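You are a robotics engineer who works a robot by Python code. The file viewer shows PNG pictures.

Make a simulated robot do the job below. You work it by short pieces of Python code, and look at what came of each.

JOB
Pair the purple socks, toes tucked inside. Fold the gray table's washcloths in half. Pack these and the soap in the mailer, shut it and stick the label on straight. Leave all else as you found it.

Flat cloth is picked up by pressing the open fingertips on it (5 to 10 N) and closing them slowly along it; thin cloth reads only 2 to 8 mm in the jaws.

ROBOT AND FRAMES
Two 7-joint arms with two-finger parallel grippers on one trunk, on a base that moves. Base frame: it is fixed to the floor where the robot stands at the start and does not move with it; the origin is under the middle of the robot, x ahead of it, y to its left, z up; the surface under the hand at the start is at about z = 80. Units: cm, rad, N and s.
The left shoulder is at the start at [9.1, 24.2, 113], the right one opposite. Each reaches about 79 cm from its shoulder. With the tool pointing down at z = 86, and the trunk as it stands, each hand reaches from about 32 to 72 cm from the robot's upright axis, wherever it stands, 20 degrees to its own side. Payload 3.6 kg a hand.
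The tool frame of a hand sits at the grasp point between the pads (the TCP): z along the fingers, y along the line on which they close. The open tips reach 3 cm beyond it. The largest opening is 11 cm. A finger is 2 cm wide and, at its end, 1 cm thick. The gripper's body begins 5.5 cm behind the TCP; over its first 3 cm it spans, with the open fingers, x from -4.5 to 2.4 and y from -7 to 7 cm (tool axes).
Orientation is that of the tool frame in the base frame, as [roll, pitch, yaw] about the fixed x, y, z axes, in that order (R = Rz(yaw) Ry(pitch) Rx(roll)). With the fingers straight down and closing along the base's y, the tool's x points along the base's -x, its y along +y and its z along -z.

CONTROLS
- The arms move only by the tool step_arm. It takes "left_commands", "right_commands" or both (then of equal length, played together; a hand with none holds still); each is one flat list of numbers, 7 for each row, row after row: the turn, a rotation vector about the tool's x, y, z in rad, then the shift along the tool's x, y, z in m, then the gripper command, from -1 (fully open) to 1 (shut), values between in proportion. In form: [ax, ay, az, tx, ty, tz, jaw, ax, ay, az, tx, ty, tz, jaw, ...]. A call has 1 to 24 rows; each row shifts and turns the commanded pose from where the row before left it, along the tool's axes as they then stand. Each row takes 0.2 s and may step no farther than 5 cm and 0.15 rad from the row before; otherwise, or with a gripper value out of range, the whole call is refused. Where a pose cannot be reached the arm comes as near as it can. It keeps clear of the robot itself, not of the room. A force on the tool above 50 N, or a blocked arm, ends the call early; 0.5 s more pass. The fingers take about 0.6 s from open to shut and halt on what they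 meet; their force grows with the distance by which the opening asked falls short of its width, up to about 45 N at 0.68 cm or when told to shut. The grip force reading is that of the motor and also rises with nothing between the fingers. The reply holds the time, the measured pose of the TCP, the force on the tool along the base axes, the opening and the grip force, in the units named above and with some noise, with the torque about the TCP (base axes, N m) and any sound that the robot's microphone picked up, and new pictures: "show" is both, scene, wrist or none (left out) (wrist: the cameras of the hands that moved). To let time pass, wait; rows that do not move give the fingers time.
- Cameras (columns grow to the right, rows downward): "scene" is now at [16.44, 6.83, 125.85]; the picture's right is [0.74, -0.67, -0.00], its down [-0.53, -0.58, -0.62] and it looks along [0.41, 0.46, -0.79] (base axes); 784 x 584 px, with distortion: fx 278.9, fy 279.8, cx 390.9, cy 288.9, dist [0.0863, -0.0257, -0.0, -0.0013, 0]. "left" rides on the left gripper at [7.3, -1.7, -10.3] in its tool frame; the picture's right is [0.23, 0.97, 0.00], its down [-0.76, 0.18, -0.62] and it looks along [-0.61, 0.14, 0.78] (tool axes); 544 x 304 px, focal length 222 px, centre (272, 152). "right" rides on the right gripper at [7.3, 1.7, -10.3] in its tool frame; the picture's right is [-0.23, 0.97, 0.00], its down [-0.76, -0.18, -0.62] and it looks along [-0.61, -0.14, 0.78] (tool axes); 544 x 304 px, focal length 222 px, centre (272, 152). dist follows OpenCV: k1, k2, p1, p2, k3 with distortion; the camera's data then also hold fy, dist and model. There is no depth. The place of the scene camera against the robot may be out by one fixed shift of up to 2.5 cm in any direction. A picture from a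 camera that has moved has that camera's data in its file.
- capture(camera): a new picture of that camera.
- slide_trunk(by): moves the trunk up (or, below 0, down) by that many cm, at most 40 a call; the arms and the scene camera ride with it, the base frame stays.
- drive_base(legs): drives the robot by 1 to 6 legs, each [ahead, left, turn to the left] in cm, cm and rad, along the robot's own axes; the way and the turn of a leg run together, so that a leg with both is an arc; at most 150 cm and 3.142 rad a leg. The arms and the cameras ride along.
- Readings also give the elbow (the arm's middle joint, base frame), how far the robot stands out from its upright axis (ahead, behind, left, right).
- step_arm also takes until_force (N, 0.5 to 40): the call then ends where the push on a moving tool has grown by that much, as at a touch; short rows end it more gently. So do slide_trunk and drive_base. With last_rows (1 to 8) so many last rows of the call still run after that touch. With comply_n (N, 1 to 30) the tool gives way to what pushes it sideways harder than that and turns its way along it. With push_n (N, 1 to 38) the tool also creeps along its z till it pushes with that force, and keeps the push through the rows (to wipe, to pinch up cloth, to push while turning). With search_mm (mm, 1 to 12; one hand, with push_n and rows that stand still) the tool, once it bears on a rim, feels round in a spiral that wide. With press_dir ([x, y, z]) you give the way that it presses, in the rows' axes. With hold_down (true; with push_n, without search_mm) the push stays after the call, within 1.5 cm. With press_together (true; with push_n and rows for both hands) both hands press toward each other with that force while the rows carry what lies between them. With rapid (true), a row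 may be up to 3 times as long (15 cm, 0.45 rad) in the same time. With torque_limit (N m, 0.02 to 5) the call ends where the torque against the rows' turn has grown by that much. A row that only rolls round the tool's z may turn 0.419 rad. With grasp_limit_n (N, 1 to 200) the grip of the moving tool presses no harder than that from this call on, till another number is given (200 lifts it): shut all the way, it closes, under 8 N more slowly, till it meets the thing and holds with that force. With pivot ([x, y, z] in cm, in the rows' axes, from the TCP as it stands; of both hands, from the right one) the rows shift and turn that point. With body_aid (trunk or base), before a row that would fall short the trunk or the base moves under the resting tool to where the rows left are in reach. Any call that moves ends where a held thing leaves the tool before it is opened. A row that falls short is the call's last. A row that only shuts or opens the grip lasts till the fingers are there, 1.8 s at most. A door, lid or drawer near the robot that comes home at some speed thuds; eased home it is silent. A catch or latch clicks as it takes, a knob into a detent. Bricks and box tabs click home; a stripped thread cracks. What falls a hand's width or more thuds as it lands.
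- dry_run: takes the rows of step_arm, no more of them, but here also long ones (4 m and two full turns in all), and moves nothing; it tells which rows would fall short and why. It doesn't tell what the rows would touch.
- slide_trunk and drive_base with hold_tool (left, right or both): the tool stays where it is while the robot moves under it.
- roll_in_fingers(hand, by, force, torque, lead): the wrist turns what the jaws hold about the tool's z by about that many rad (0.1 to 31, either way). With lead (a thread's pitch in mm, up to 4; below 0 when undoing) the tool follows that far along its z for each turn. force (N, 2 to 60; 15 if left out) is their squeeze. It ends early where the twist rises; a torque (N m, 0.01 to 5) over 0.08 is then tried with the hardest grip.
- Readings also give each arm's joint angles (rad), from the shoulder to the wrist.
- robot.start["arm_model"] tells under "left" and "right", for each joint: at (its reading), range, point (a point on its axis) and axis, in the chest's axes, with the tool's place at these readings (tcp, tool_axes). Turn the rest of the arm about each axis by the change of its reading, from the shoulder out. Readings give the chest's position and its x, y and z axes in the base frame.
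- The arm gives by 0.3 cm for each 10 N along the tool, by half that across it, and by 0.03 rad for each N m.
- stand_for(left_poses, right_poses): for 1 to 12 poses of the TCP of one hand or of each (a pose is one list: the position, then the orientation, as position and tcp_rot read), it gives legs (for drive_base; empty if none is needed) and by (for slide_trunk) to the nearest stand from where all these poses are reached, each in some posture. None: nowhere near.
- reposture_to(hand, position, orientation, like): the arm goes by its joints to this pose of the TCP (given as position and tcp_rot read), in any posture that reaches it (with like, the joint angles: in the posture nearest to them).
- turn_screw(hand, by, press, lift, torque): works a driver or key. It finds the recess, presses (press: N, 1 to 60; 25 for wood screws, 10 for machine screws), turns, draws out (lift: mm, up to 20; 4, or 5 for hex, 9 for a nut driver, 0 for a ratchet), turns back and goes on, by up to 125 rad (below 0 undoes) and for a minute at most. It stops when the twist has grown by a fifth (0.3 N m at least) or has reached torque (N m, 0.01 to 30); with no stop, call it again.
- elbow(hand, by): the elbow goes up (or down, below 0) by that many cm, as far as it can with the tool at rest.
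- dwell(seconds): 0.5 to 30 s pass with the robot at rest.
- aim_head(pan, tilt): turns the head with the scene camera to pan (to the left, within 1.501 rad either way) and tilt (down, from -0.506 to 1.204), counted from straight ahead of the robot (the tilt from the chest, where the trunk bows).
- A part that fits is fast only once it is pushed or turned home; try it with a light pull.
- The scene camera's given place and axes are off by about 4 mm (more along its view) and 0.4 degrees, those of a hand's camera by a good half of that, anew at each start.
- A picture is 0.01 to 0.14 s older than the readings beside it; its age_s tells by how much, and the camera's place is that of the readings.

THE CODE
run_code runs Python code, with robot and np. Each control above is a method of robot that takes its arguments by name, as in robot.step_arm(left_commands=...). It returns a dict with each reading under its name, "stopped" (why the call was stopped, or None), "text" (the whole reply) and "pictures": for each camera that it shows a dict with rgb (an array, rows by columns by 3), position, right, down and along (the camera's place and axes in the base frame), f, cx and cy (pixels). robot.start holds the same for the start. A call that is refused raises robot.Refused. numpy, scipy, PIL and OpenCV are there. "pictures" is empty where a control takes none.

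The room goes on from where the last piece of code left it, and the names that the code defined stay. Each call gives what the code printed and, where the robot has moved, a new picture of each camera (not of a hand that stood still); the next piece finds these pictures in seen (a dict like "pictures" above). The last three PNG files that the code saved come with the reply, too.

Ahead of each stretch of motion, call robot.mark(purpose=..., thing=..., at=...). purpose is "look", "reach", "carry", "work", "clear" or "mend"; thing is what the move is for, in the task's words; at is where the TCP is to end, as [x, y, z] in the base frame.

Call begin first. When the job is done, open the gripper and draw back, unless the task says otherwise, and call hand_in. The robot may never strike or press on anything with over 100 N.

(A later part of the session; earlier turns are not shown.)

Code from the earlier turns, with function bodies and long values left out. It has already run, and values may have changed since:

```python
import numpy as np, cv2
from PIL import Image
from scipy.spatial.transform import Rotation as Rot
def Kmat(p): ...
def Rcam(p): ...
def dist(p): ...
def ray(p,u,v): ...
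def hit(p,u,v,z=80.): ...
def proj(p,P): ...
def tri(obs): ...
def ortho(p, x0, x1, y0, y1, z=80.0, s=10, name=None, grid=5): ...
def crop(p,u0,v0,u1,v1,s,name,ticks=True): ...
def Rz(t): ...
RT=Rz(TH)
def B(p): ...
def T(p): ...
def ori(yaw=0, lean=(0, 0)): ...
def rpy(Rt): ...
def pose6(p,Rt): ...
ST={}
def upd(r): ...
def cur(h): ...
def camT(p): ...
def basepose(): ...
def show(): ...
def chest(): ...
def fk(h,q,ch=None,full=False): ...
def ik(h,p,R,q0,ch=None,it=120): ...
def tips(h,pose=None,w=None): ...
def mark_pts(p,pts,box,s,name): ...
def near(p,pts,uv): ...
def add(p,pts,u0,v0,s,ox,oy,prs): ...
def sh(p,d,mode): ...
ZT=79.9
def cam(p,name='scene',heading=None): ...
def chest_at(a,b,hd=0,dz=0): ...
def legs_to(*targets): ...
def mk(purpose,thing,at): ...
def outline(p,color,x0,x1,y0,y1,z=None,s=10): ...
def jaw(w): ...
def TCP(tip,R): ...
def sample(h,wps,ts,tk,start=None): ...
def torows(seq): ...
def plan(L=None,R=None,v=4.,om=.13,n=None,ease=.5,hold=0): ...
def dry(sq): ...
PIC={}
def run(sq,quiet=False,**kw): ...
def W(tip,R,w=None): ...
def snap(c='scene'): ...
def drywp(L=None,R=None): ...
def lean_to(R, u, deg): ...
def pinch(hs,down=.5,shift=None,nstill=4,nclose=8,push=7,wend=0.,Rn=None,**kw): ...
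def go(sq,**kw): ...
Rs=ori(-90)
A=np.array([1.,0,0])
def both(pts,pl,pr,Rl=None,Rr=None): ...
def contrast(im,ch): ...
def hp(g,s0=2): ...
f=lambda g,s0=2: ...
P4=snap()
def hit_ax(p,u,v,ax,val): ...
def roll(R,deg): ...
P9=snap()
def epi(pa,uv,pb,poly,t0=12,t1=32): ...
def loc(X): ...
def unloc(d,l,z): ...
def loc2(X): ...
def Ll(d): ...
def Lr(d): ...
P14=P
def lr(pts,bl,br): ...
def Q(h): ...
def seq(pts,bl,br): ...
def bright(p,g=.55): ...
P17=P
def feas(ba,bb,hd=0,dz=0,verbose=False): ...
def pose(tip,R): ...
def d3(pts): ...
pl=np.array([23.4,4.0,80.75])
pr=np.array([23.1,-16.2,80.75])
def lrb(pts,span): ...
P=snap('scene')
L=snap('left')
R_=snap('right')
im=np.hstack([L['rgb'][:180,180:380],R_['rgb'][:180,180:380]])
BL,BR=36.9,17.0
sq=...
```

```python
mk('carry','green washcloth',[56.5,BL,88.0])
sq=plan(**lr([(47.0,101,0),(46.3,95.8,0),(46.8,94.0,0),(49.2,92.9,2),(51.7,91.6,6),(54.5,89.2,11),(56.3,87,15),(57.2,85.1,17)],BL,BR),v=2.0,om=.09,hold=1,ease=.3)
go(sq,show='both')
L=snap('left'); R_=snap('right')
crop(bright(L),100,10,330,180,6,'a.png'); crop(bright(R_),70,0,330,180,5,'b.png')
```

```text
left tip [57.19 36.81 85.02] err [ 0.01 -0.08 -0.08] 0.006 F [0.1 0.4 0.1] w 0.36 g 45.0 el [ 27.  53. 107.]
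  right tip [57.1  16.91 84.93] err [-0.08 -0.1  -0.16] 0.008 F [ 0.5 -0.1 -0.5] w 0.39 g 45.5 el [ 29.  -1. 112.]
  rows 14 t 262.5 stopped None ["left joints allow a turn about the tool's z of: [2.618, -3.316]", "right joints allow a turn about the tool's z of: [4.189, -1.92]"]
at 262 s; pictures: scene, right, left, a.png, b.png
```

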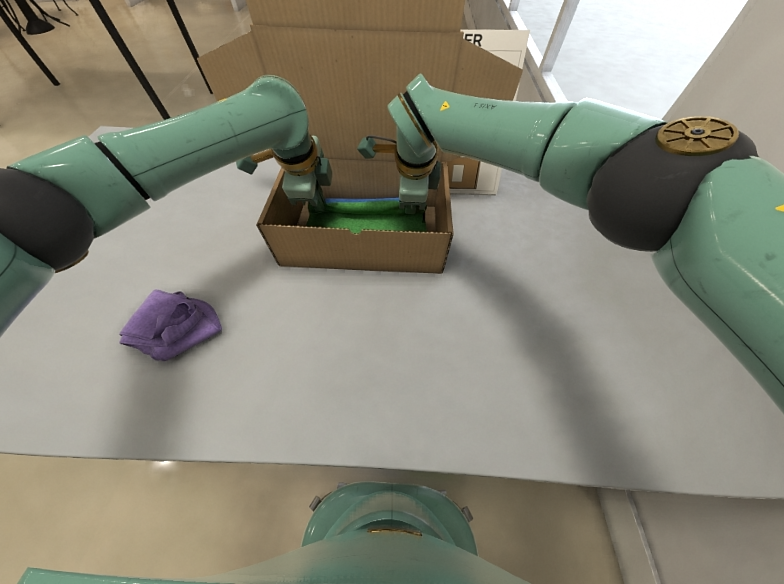

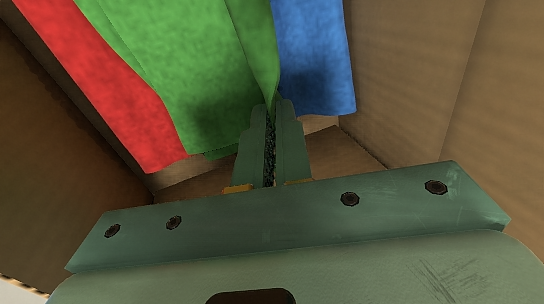

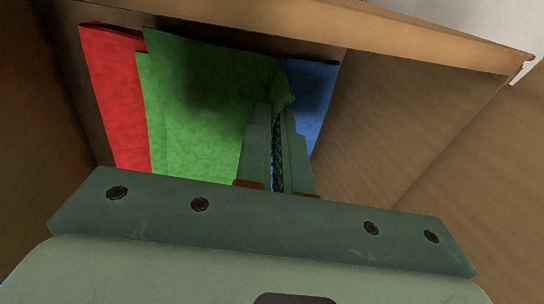

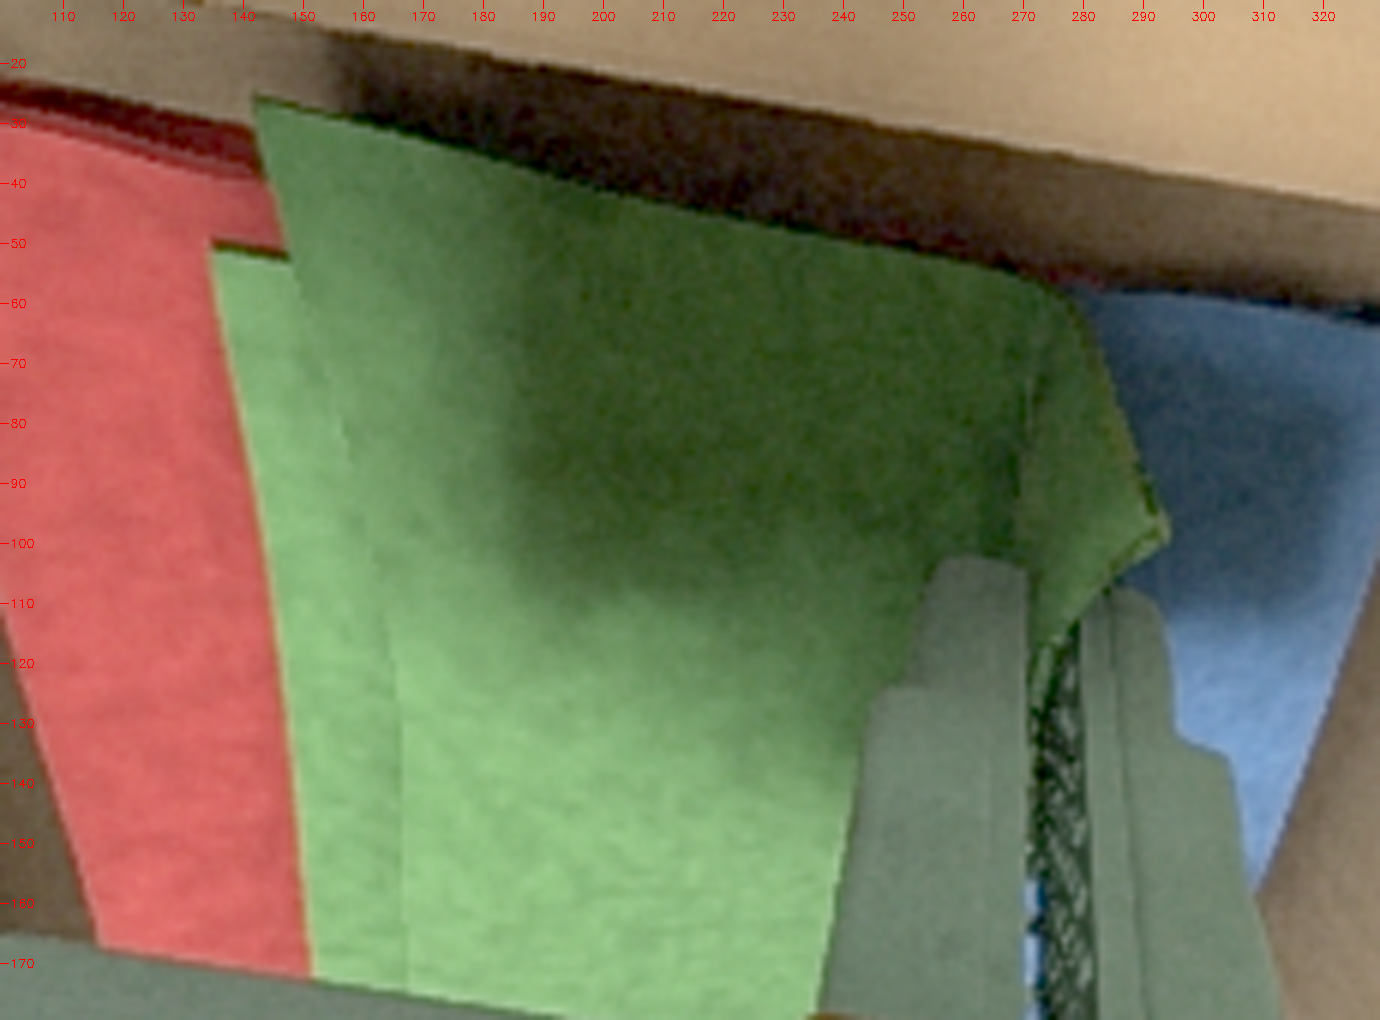

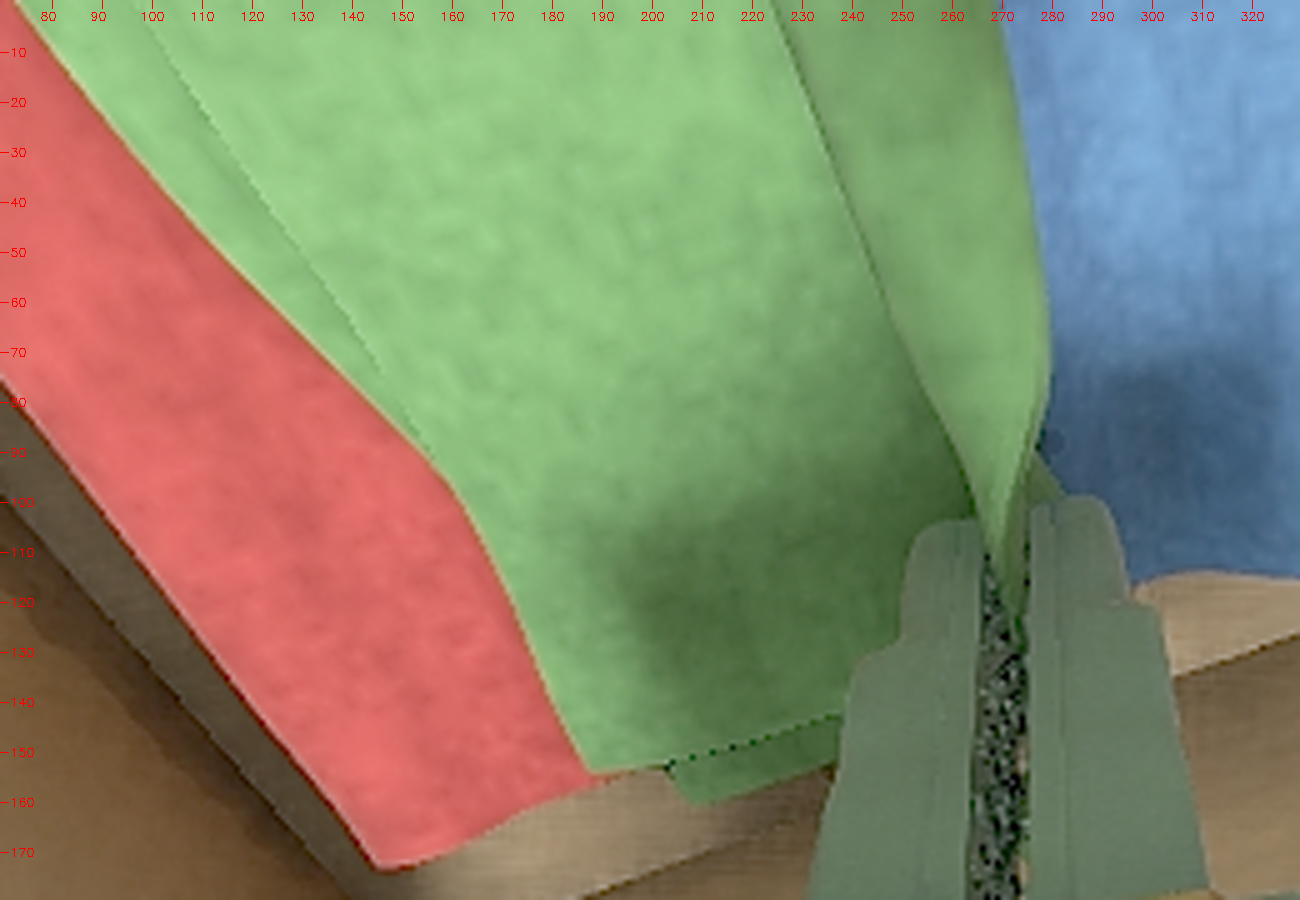

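```python
mk('clear','green washcloth',[49,BL,98])
sq=seq([(57.3,84.9,18,0),(57.5,84.7,19,2.2),(57.9,84.6,21,2.2),(58.5,84.7,24,2.2),(58.9,85.3,26,2.2),(59,86.9,26,2.2),(58.8,89.1,25,2.2),(57.2,91.6,20,2.4),(54.5,93.8,13,2.8),(51.5,95,6,3.2),(49,95.4,2,3.4)],BL,BR)
go(sq,show='both')
L=PIC['left'];R_=PIC['right']
im=np.vstack([bright(L,.75),bright(R_,.75)]); Image.fromarray(cv2.resize(im,None,fx=2,fy=2,interpolation=cv2.INTER_CUBIC)).save('a.png')
P=snap('scene'); P19=P
crop(P,105,275,235,375,9,'b.png')
crop(P17,140,290,270,390,9,'c.png')
```

```text
left tip [48.98 36.89 95.41] err [-0.02 -0.01  0.01] 0.005 F [0.  0.  0.3] w 3.46 g 0.1 el [ 26.  56. 114.]
  right tip [49.   17.09 95.4 ] err [0.01 0.1  0.  ] 0.004 F [0.3 0.1 0. ] w 3.48 g 0.0 el [ 29.  -4. 119.]
  rows 11 t 265.9 stopped None ["left joints allow a turn about the tool's z of: [3.316, -3.665]", "right joints allow a turn about the tool's z of: [4.538, -1.745]"]
at 266 s; pictures: scene, right, left, a.png, b.png, c.png
```

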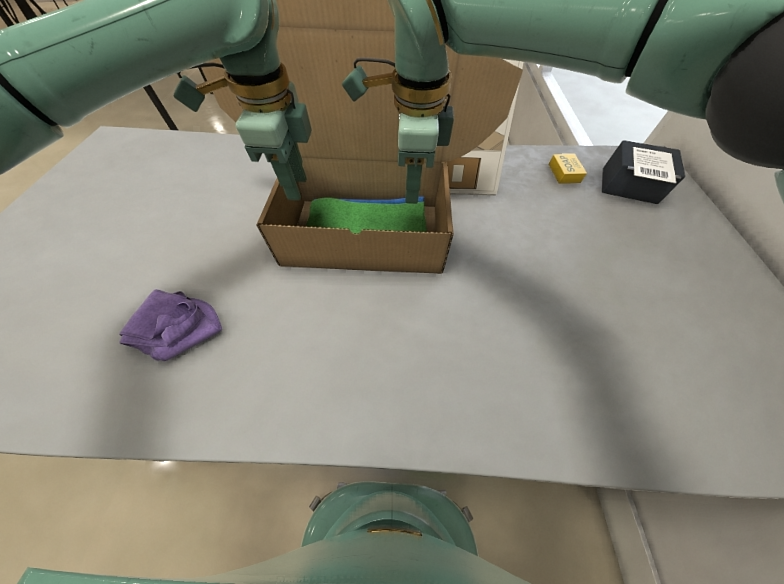

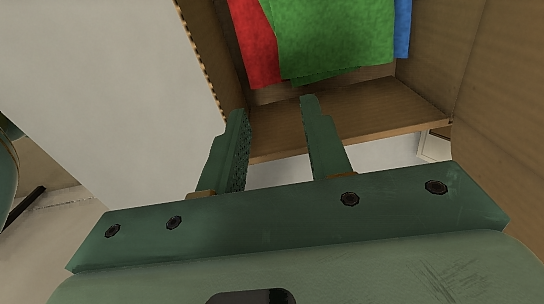

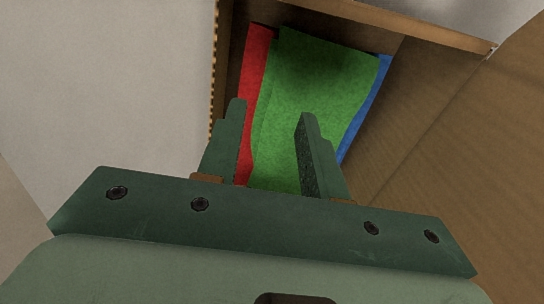

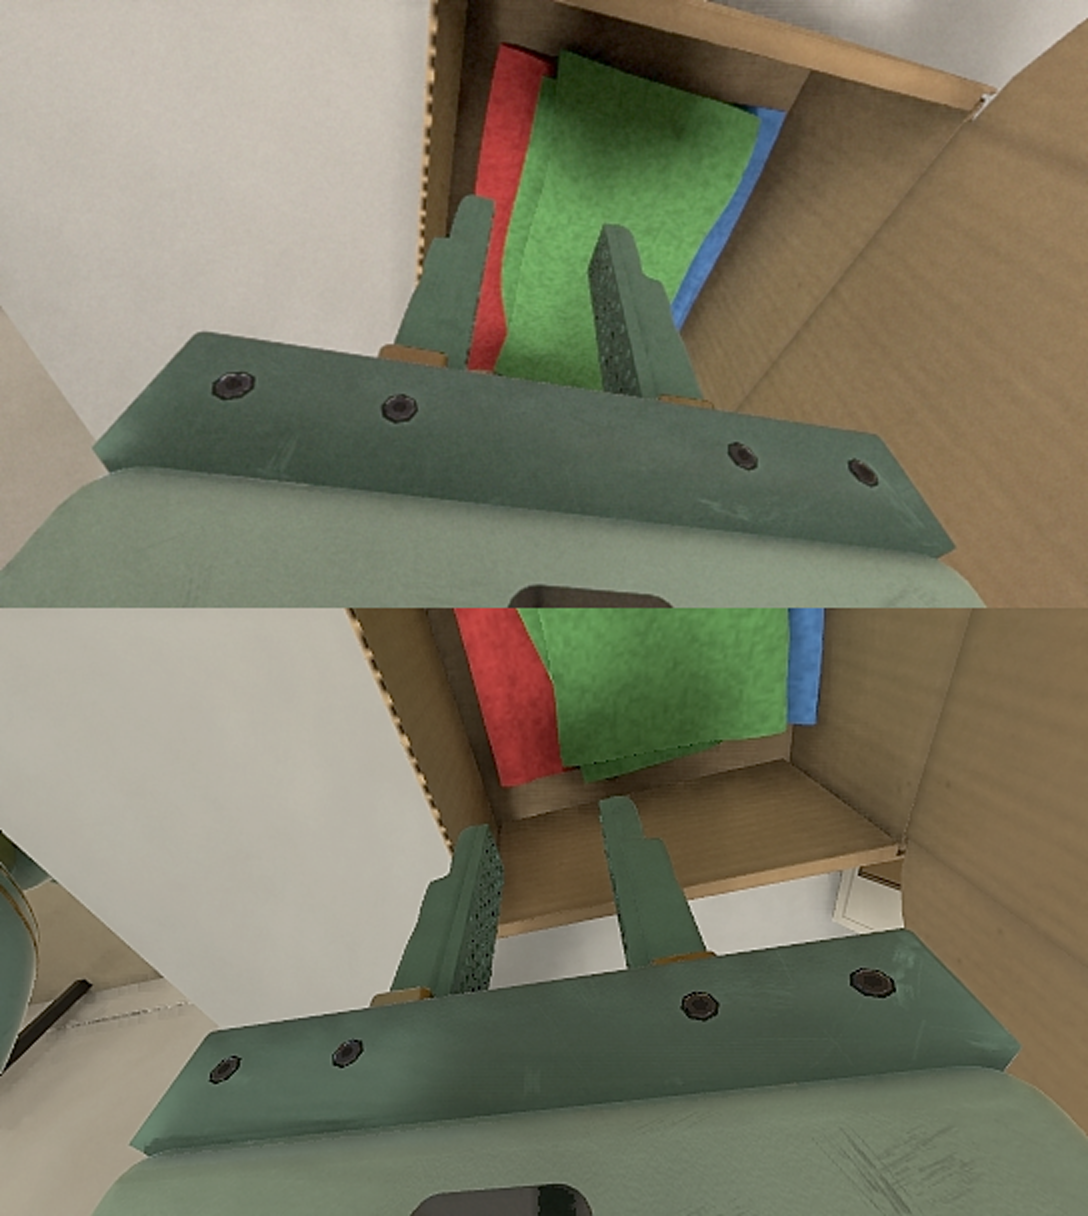

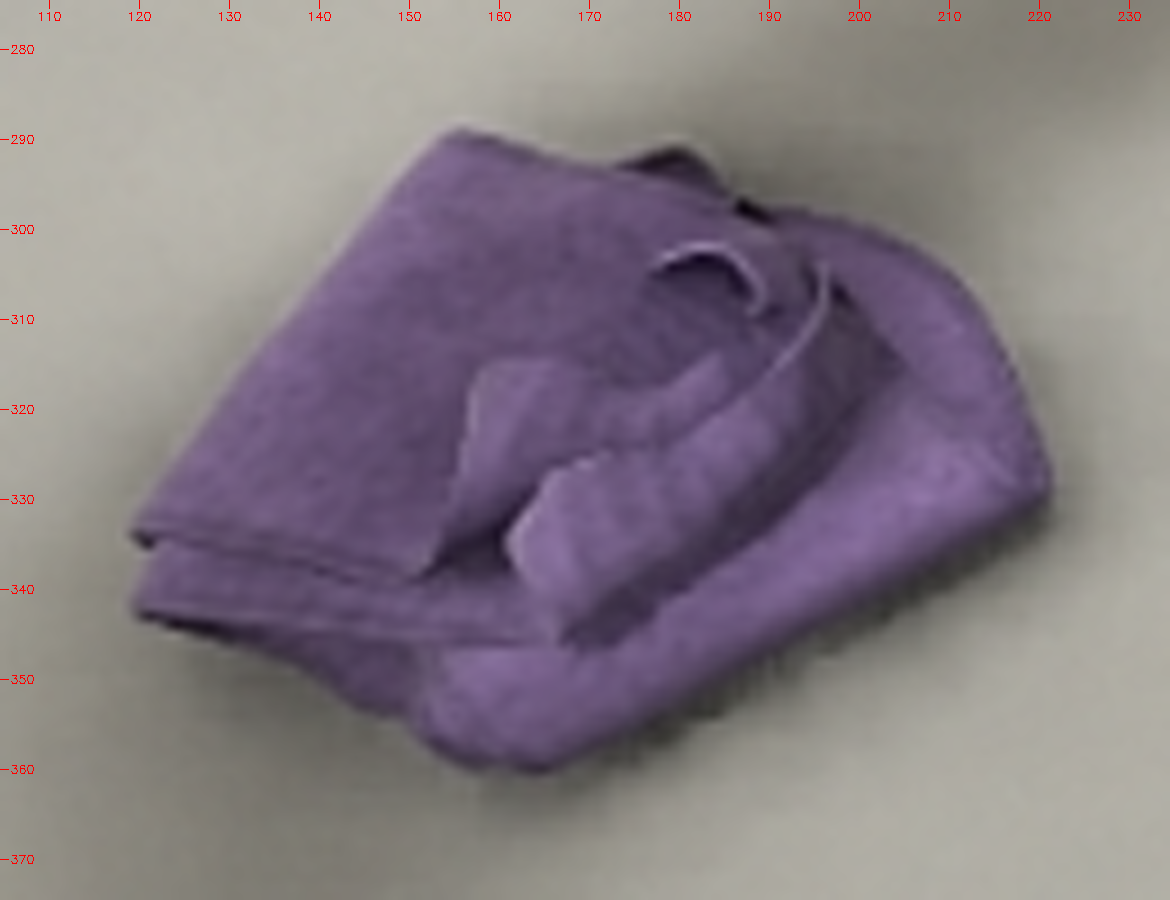

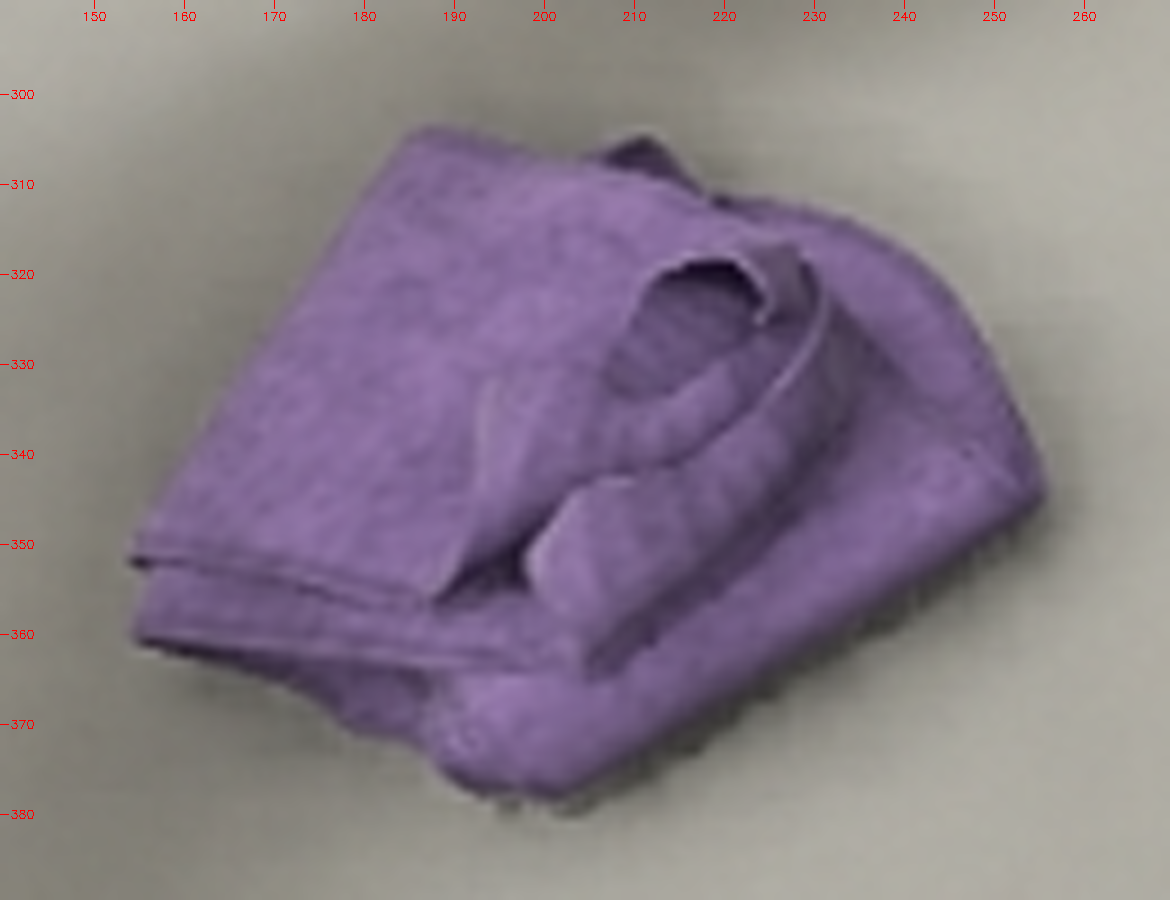

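```python
a=ortho(P14,18,42,44,70,z=81.2,s=28,name='a.png')
b=ortho(P17,18,42,44,70,z=81.2,s=28,name='b.png')
Image.fromarray(np.hstack([np.array(Image.open('a.png')),np.array(Image.open('b.png'))])).save('a.png')
crop(P14,465,315,585,415,9,'b.png')
```

```text
at 266 s; pictures: a.png, b.png
```

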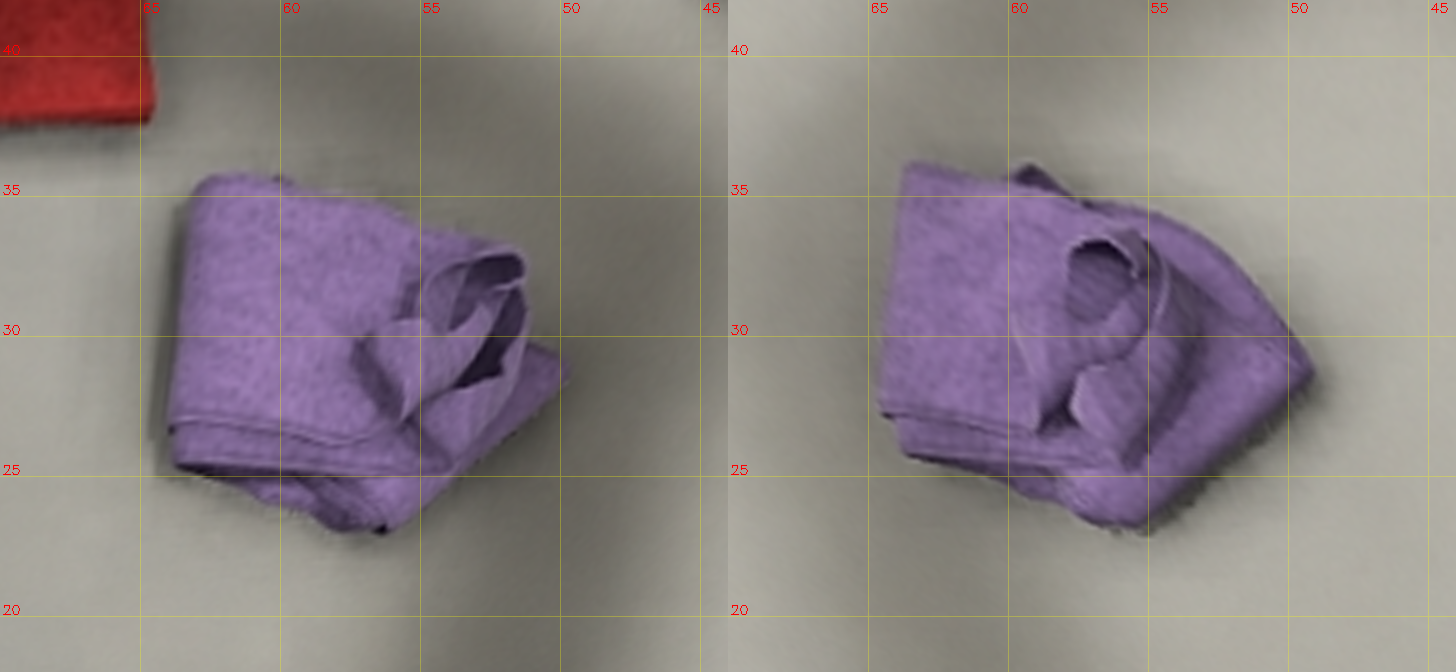

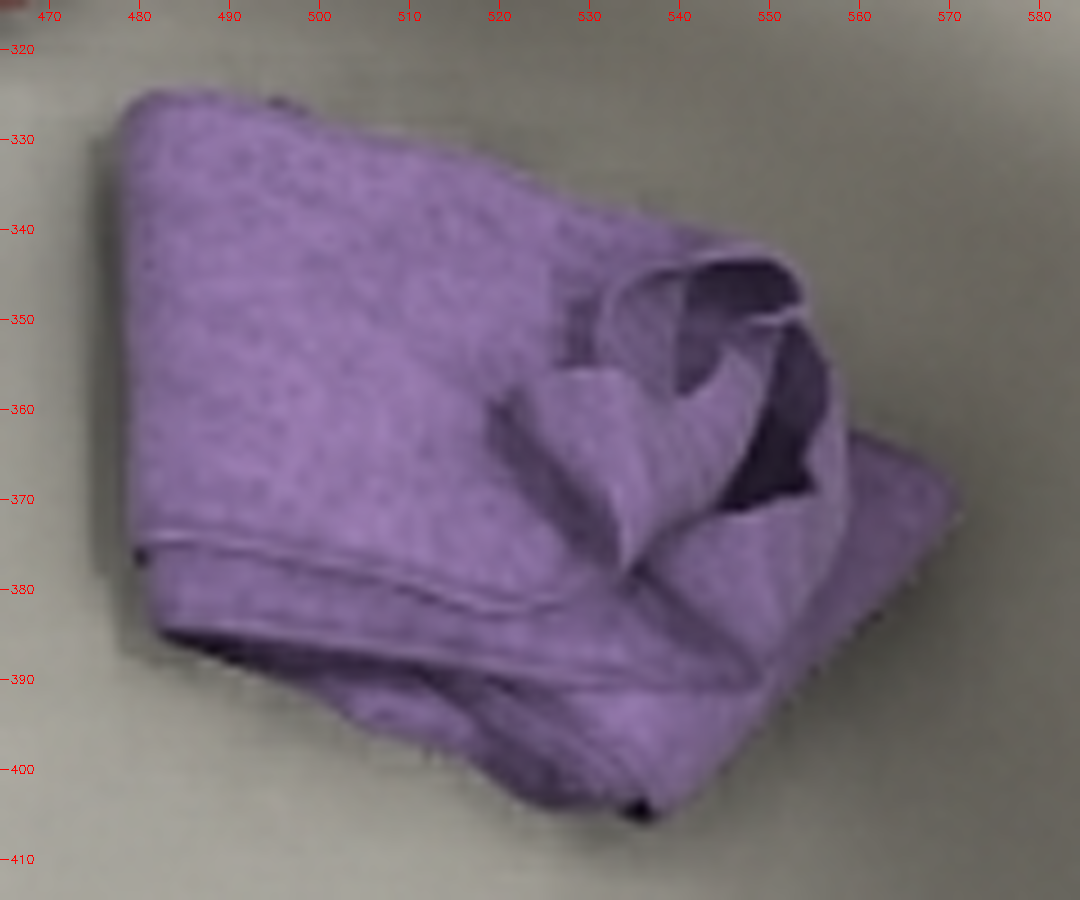

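```python
print(ST['trunk travel left (down, up)'],ST['stands out'],P19['position'],basepose())
print(hit(P19,392,530,80),hit(P19,392,484,30))
crop(P19,535,125,700,215,9,'a.png')
crop(P17,560,130,735,220,8,'b.png')
crop(P4,440,120,620,260,8,'c.png')
print(P4['position'],P17['position'])
```

```text
[-24.9, 51.4] [65.0, 32.0, 45.0, 30.0] [  8.60749853  18.84010196 125.9       ] (np.float64(-10.818817465211945), np.float64(17.75981949948887), -0.006000000000000005)
[ 4.10165984 18.444182   80.        ] [ 8.36357155 18.47046816 30.        ]
[ 10.95363128   3.31695803 125.77      ] [ 10.80863918  25.73391656 125.97      ]
at 266 s; pictures: a.png, b.png, c.png
```

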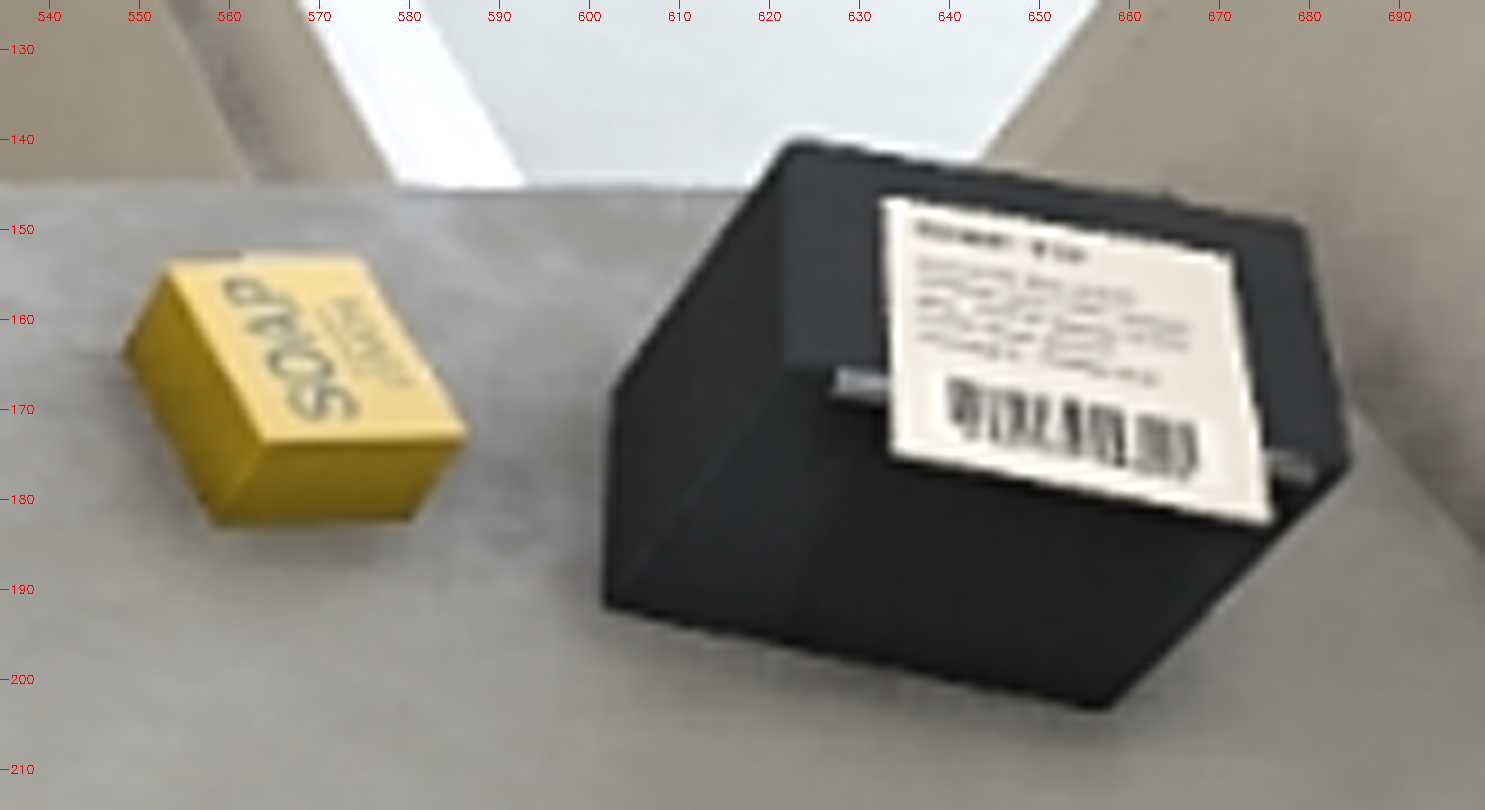

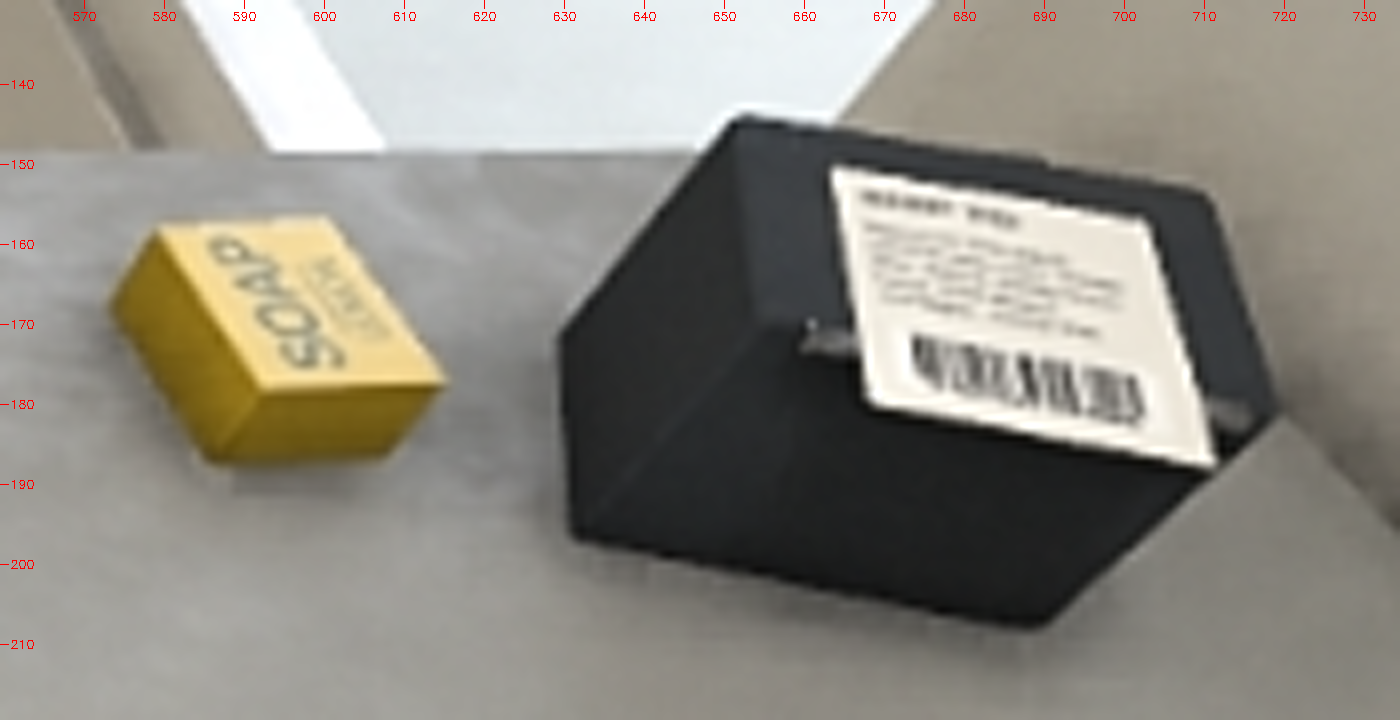

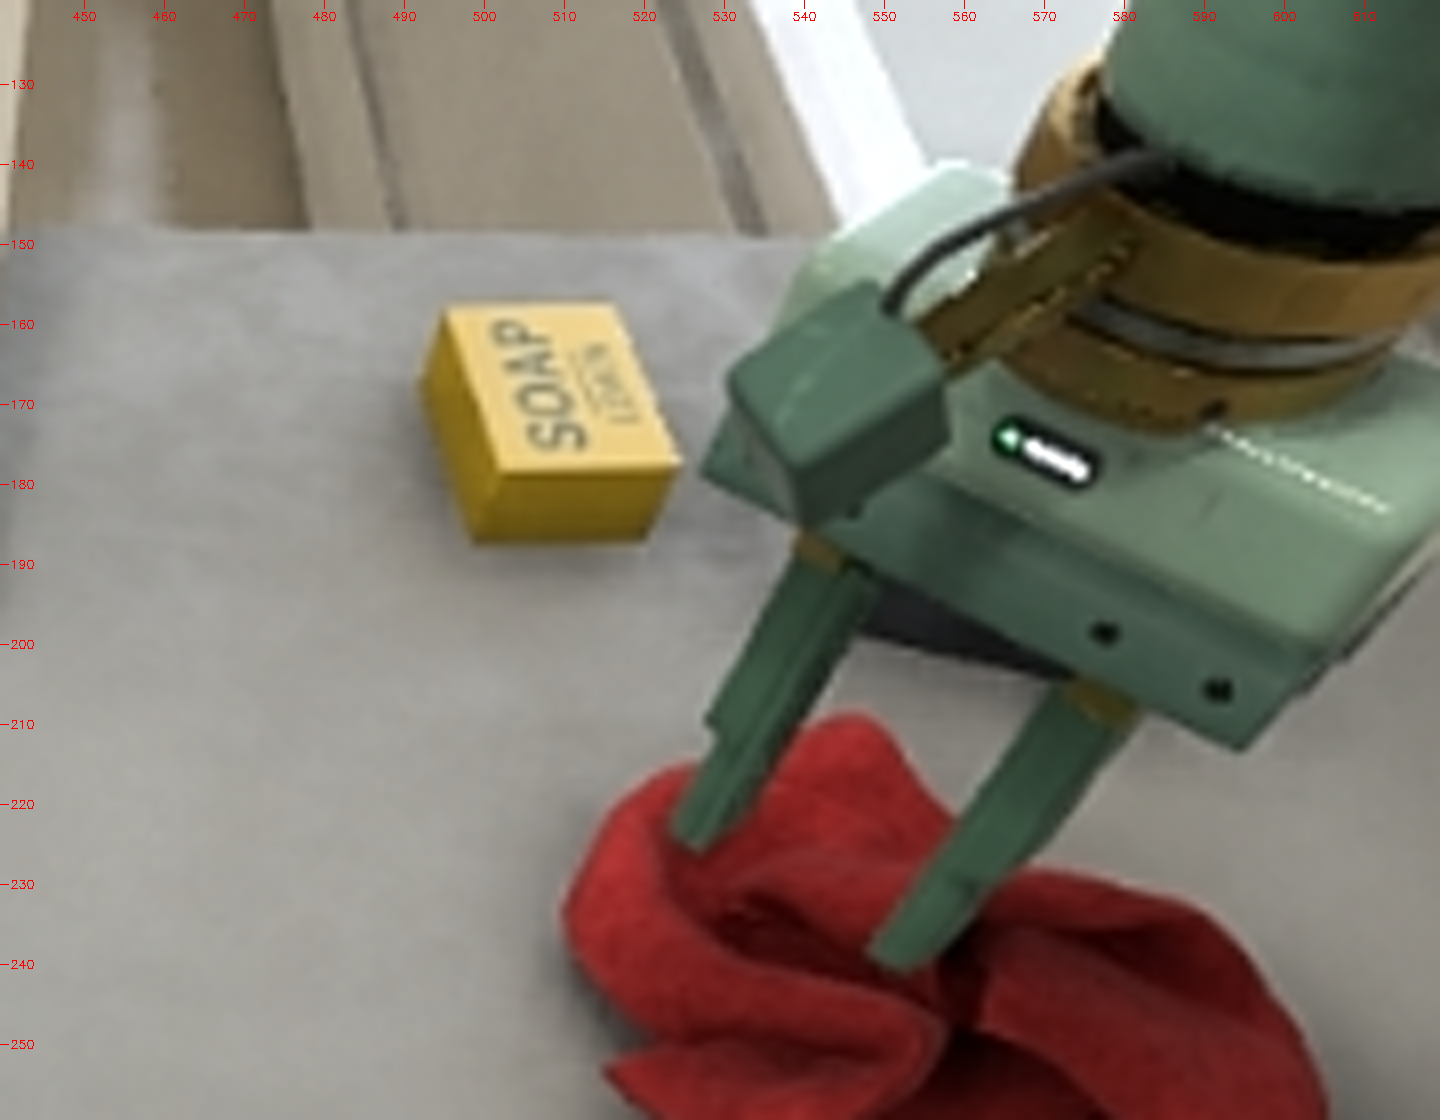

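```python
def hz(p,uv_bot,uv_top):
    b=hit(p,*uv_bot,ZT); d=ray(p,*uv_top); o=np.array(p['position']); t=((b-o)[:2]@d[:2])/(d[:2]@d[:2]); return b.round(2),(o+t*d).round(2)
print('soap');
print(hz(P4,(498.5,187.3),(502,178))); print(hz(P4,(520,187),(524.5,177.3)))
print(hz(P19,(558.3,183),(563.7,173.3))); print(hz(P19,(580.3,182.3),(586.5,172.7)))
print(hz(P17,(585.3,187.3),(592,178))); print(hz(P17,(608,186.5),(615.5,177.3)))
for p,c in ((P4,[(502,178),(524.5,177.3),(516,157.3),(495,157.5)]),(P19,[(563.7,173.3),(586.5,172.7),(574.3,153),(553,153.5)]),(P17,[(592,178),(615.5,177.3),(600.5,156.5),(579,157.3)])):
    q=np.array([hit(p,*uv,83.3) for uv in c]); print(q[:,:2].round(1).tolist(),q.mean(0).round(2))
print('disp')
print(hz(P19,(601.5,192),(621.3,164.5))); print(hz(P19,(657.5,203.5),(684.5,176)))
print(hz(P17,(630.7,197),(654.5,169))); print(hz(P17,(690,208),(719.5,180.5)))
for n,u1,u2 in [('lab far L',(632.3,146.5),(663,150.3)),('lab far R',(671.2,152.7),(702.7,156.7)),('lab near L',(633.5,175),(667.8,180)),('lab near R',(676,182.7),(711.5,188)),('disp far L',(622,140),(651.5,143.7)),('disp far R',(679.3,149),(711,153.3))]:
    print(n,tri([(P19,*u1),(P17,*u2)])[0].round(1),[hit(P19,*u1,z).round(1)[:2] for z in (89,90)])
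print('card',tri([(P4,452,33),(P17,562,35),(P19,528,31)]),tri([(P9,575,77),(P14,625,38.5)]),hit(P19,497,194,ZT))
```

```text
soap
(array([ 74.15, -20.74,  79.9 ]), array([ 74.15, -20.72,  82.51]))
(array([ 74.39, -26.07,  79.9 ]), array([ 74.39, -26.08,  82.61]))
(array([ 73.89, -20.6 ,  79.9 ]), array([ 73.92, -20.55,  82.56]))
(array([ 74.23, -25.98,  79.9 ]), array([ 74.25, -25.96,  82.53]))
(array([ 73.96, -20.48,  79.9 ]), array([ 73.93, -20.52,  82.49]))
(array([ 74.27, -25.91,  79.9 ]), array([ 74.22, -25.97,  82.46]))
[[73.0, -20.3], [73.4, -25.6], [81.6, -25.1], [81.4, -19.8]] [ 77.35 -22.68  83.3 ]
[[72.8, -19.9], [73.1, -25.2], [81.3, -24.7], [81.1, -19.4]] [ 77.09 -22.29  83.3 ]
[[72.8, -19.7], [73.0, -25.0], [81.5, -24.5], [81.2, -19.3]] [ 77.11 -22.11  83.3 ]
disp
(array([ 70.48, -29.77,  79.9 ]), array([ 70.59, -29.63,  86.97]))
(array([ 66.47, -40.68,  79.9 ]), array([ 66.48, -40.66,  87.02]))
(array([ 70.3 , -29.59,  79.9 ]), array([ 70.37, -29.52,  87.1 ]))
(array([ 66.53, -40.82,  79.9 ]), array([ 66.63, -40.74,  86.99]))
lab far L [ 77.6 -34.5  87.1] [array([ 74.1, -31.9]), array([ 72.4, -30.5])]
lab far R [ 75.8 -42.5  86.7] [array([ 71.8, -38.9]), array([ 70. , -37.3])]
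lab near L [ 66.8 -30.7  86.9] [array([ 63.7, -28.1]), array([ 62.2, -26.8])]
lab near R [ 64.7 -38.4  86.6] [array([ 61.3, -35. ]), array([ 59.9, -33.6])]
disp far L [ 80.5 -33.4  87. ] [array([ 76.8, -30.7]), array([ 74.9, -29.3])]
disp far R [ 75.7 -43.5  87.5] [array([ 73.2, -41.2]), array([ 71.5, -39.6])]
card (array([ 84.873238  ,  -4.68150029, 105.70217672]), [0.16891405101134668, 0.13025643943054555, 0.08041960348685975]) (array([ 82.43796285,  38.35153468, 106.3953069 ]), [0.1526219228521214, 0.15262192285210738]) [69.28929225 -4.77048304 79.9       ]
at 266 s; pictures: none, as the robot has not moved
```

```python
Bv=np.array([0,1.,0])
def wrist(h,q,ch): 
    P,R,pts,axs=fk(h,q,ch,True); return pts,axs,P,R
ch=chest()
pts,axs,P_,R_w=wrist('right',Q('right'),ch); print(pts.round(1)); print(((P_-pts[5])@R_w).round(1),((P_-pts[6])@R_w).round(1))
for ln in (9,13,17):
    R=lean_to(Rs,A,ln); q,e,er=ik('right',TCP(np.array([57.2,17,85.1]),R),R,Q('right'),ch); pts,axs,_,_=wrist('right',q,ch); print(ln,e,q.round(2),np.linalg.norm(pts[5]-pts[1]))
def bpose(tip,R):
    return list(map(float,B(TCP(np.array(tip,float),R))))+list(map(float,Rot.from_matrix(RT@R).as_euler('xyz')))
def stand(L=None,R=None):
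    kw={}
    if L: kw['left_poses']=[bpose(*x) for x in L]
    if R: kw['right_poses']=[bpose(*x) for x in R]
    r=robot.stand_for(**kw); return r
RL=lean_to(ori(-90),-Bv,20); RR=lean_to(ori(90),Bv,20)
print(stand(L=[((64.3,51,105),RL)],R=[((64.3,2.8,105),RR)]))
print(stand(R=[((76.5,-23,81),lean_to(ori(0),A,25))]))
```

```text
[[ -1.9   0.4 113.1]
 [ -1.9  -6.4 113.1]
 [  7.2  -6.6 115.2]
 [ 28.7  -4.2 119.2]
 [ 36.5   1.5 119.3]
 [ 48.2  17.1 117.4]
 [ 48.4  17.1 111.9]]
[ 0. -0. 19.] [-0.   0.  13.5]
9 0.4114121024539566 [ 1.68 -0.35 -2.02  0.11 -1.69  1.55 -1.56] 60.22908066239343
13 0.0024302282088940197 [ 1.73 -0.16 -1.86  0.54 -1.91  1.44 -1.26] 59.37885257579642
17 0.00042742721709256585 [ 1.75 -0.08 -1.87  0.74 -1.98  1.37 -1.09] 58.07917020415552
{'stopped': None, 'text': 'legs: [[112.5, 7.5, 0.0]]\nby: 0.0', 'legs': [[112.5, 7.5, 0.0]], 'by': 0.0, 'pictures': {}}
{'stopped': None, 'text': 'legs: [[7.5, -22.5, 0.0], [0.0, 0.0, 1.047]]\nby: 0.0', 'legs': [[7.5, -22.5, 0.0], [0.0, 0.0, 1.047]], 'by': 0.0, 'pictures': {}}
at 266 s; pictures: scene
```

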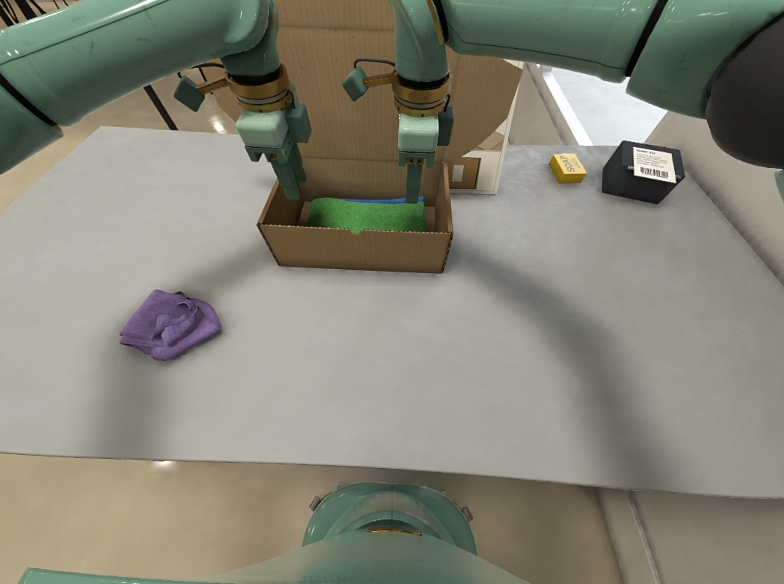

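```python
Rk=lean_to(ori(-4.6),np.array([-0.08,-1,0])/np.hypot(.08,1),8)
pk=np.array([30.7,61.5,81.6])
mk('reach','purple socks',TCP(pk,Rk))
Rr0=lean_to(ori(-10),A,15)
sq=plan(L=[W(np.array([41,49,95.]),ori(-58),4.6),W(np.array([33,58.5,92.]),lean_to(ori(-22),-Bv,5),5.6),W(np.array([30.8,61.6,87.]),Rk,5.8)],
        R=[W(np.array([46,9,96.]),lean_to(ori(-60),A,5),5),W(np.array([44,-2,96.]),lean_to(ori(-28),A,11),7),W(np.array([44,-8,96.]),Rr0,7.6)],v=3.8)
go(sq,show='both')
L=PIC['left']; L20=L
crop(bright(L,.8),150,0,420,200,5,'a.png')
```

```text
left tip [30.84 61.64 86.94] err [ 0.05  0.04 -0.06] 0.005 F [0.2 0.2 0.4] w 5.77 g 0.1 el [  4.  73. 113.]
  right tip [43.99 -8.12 95.97] err [-0.03 -0.12 -0.04] 0.008 F [ 0.3  0.1 -0.4] w 7.49 g 0.0 el [ 18. -29. 122.]
  rows 13 t 268.9 stopped None ["left joints allow a turn about the tool's z of: [3.665, -2.094]", "right joints allow a turn about the tool's z of: [5.934, -0.524]"]
at 269 s; pictures: scene, right, left, a.png
```

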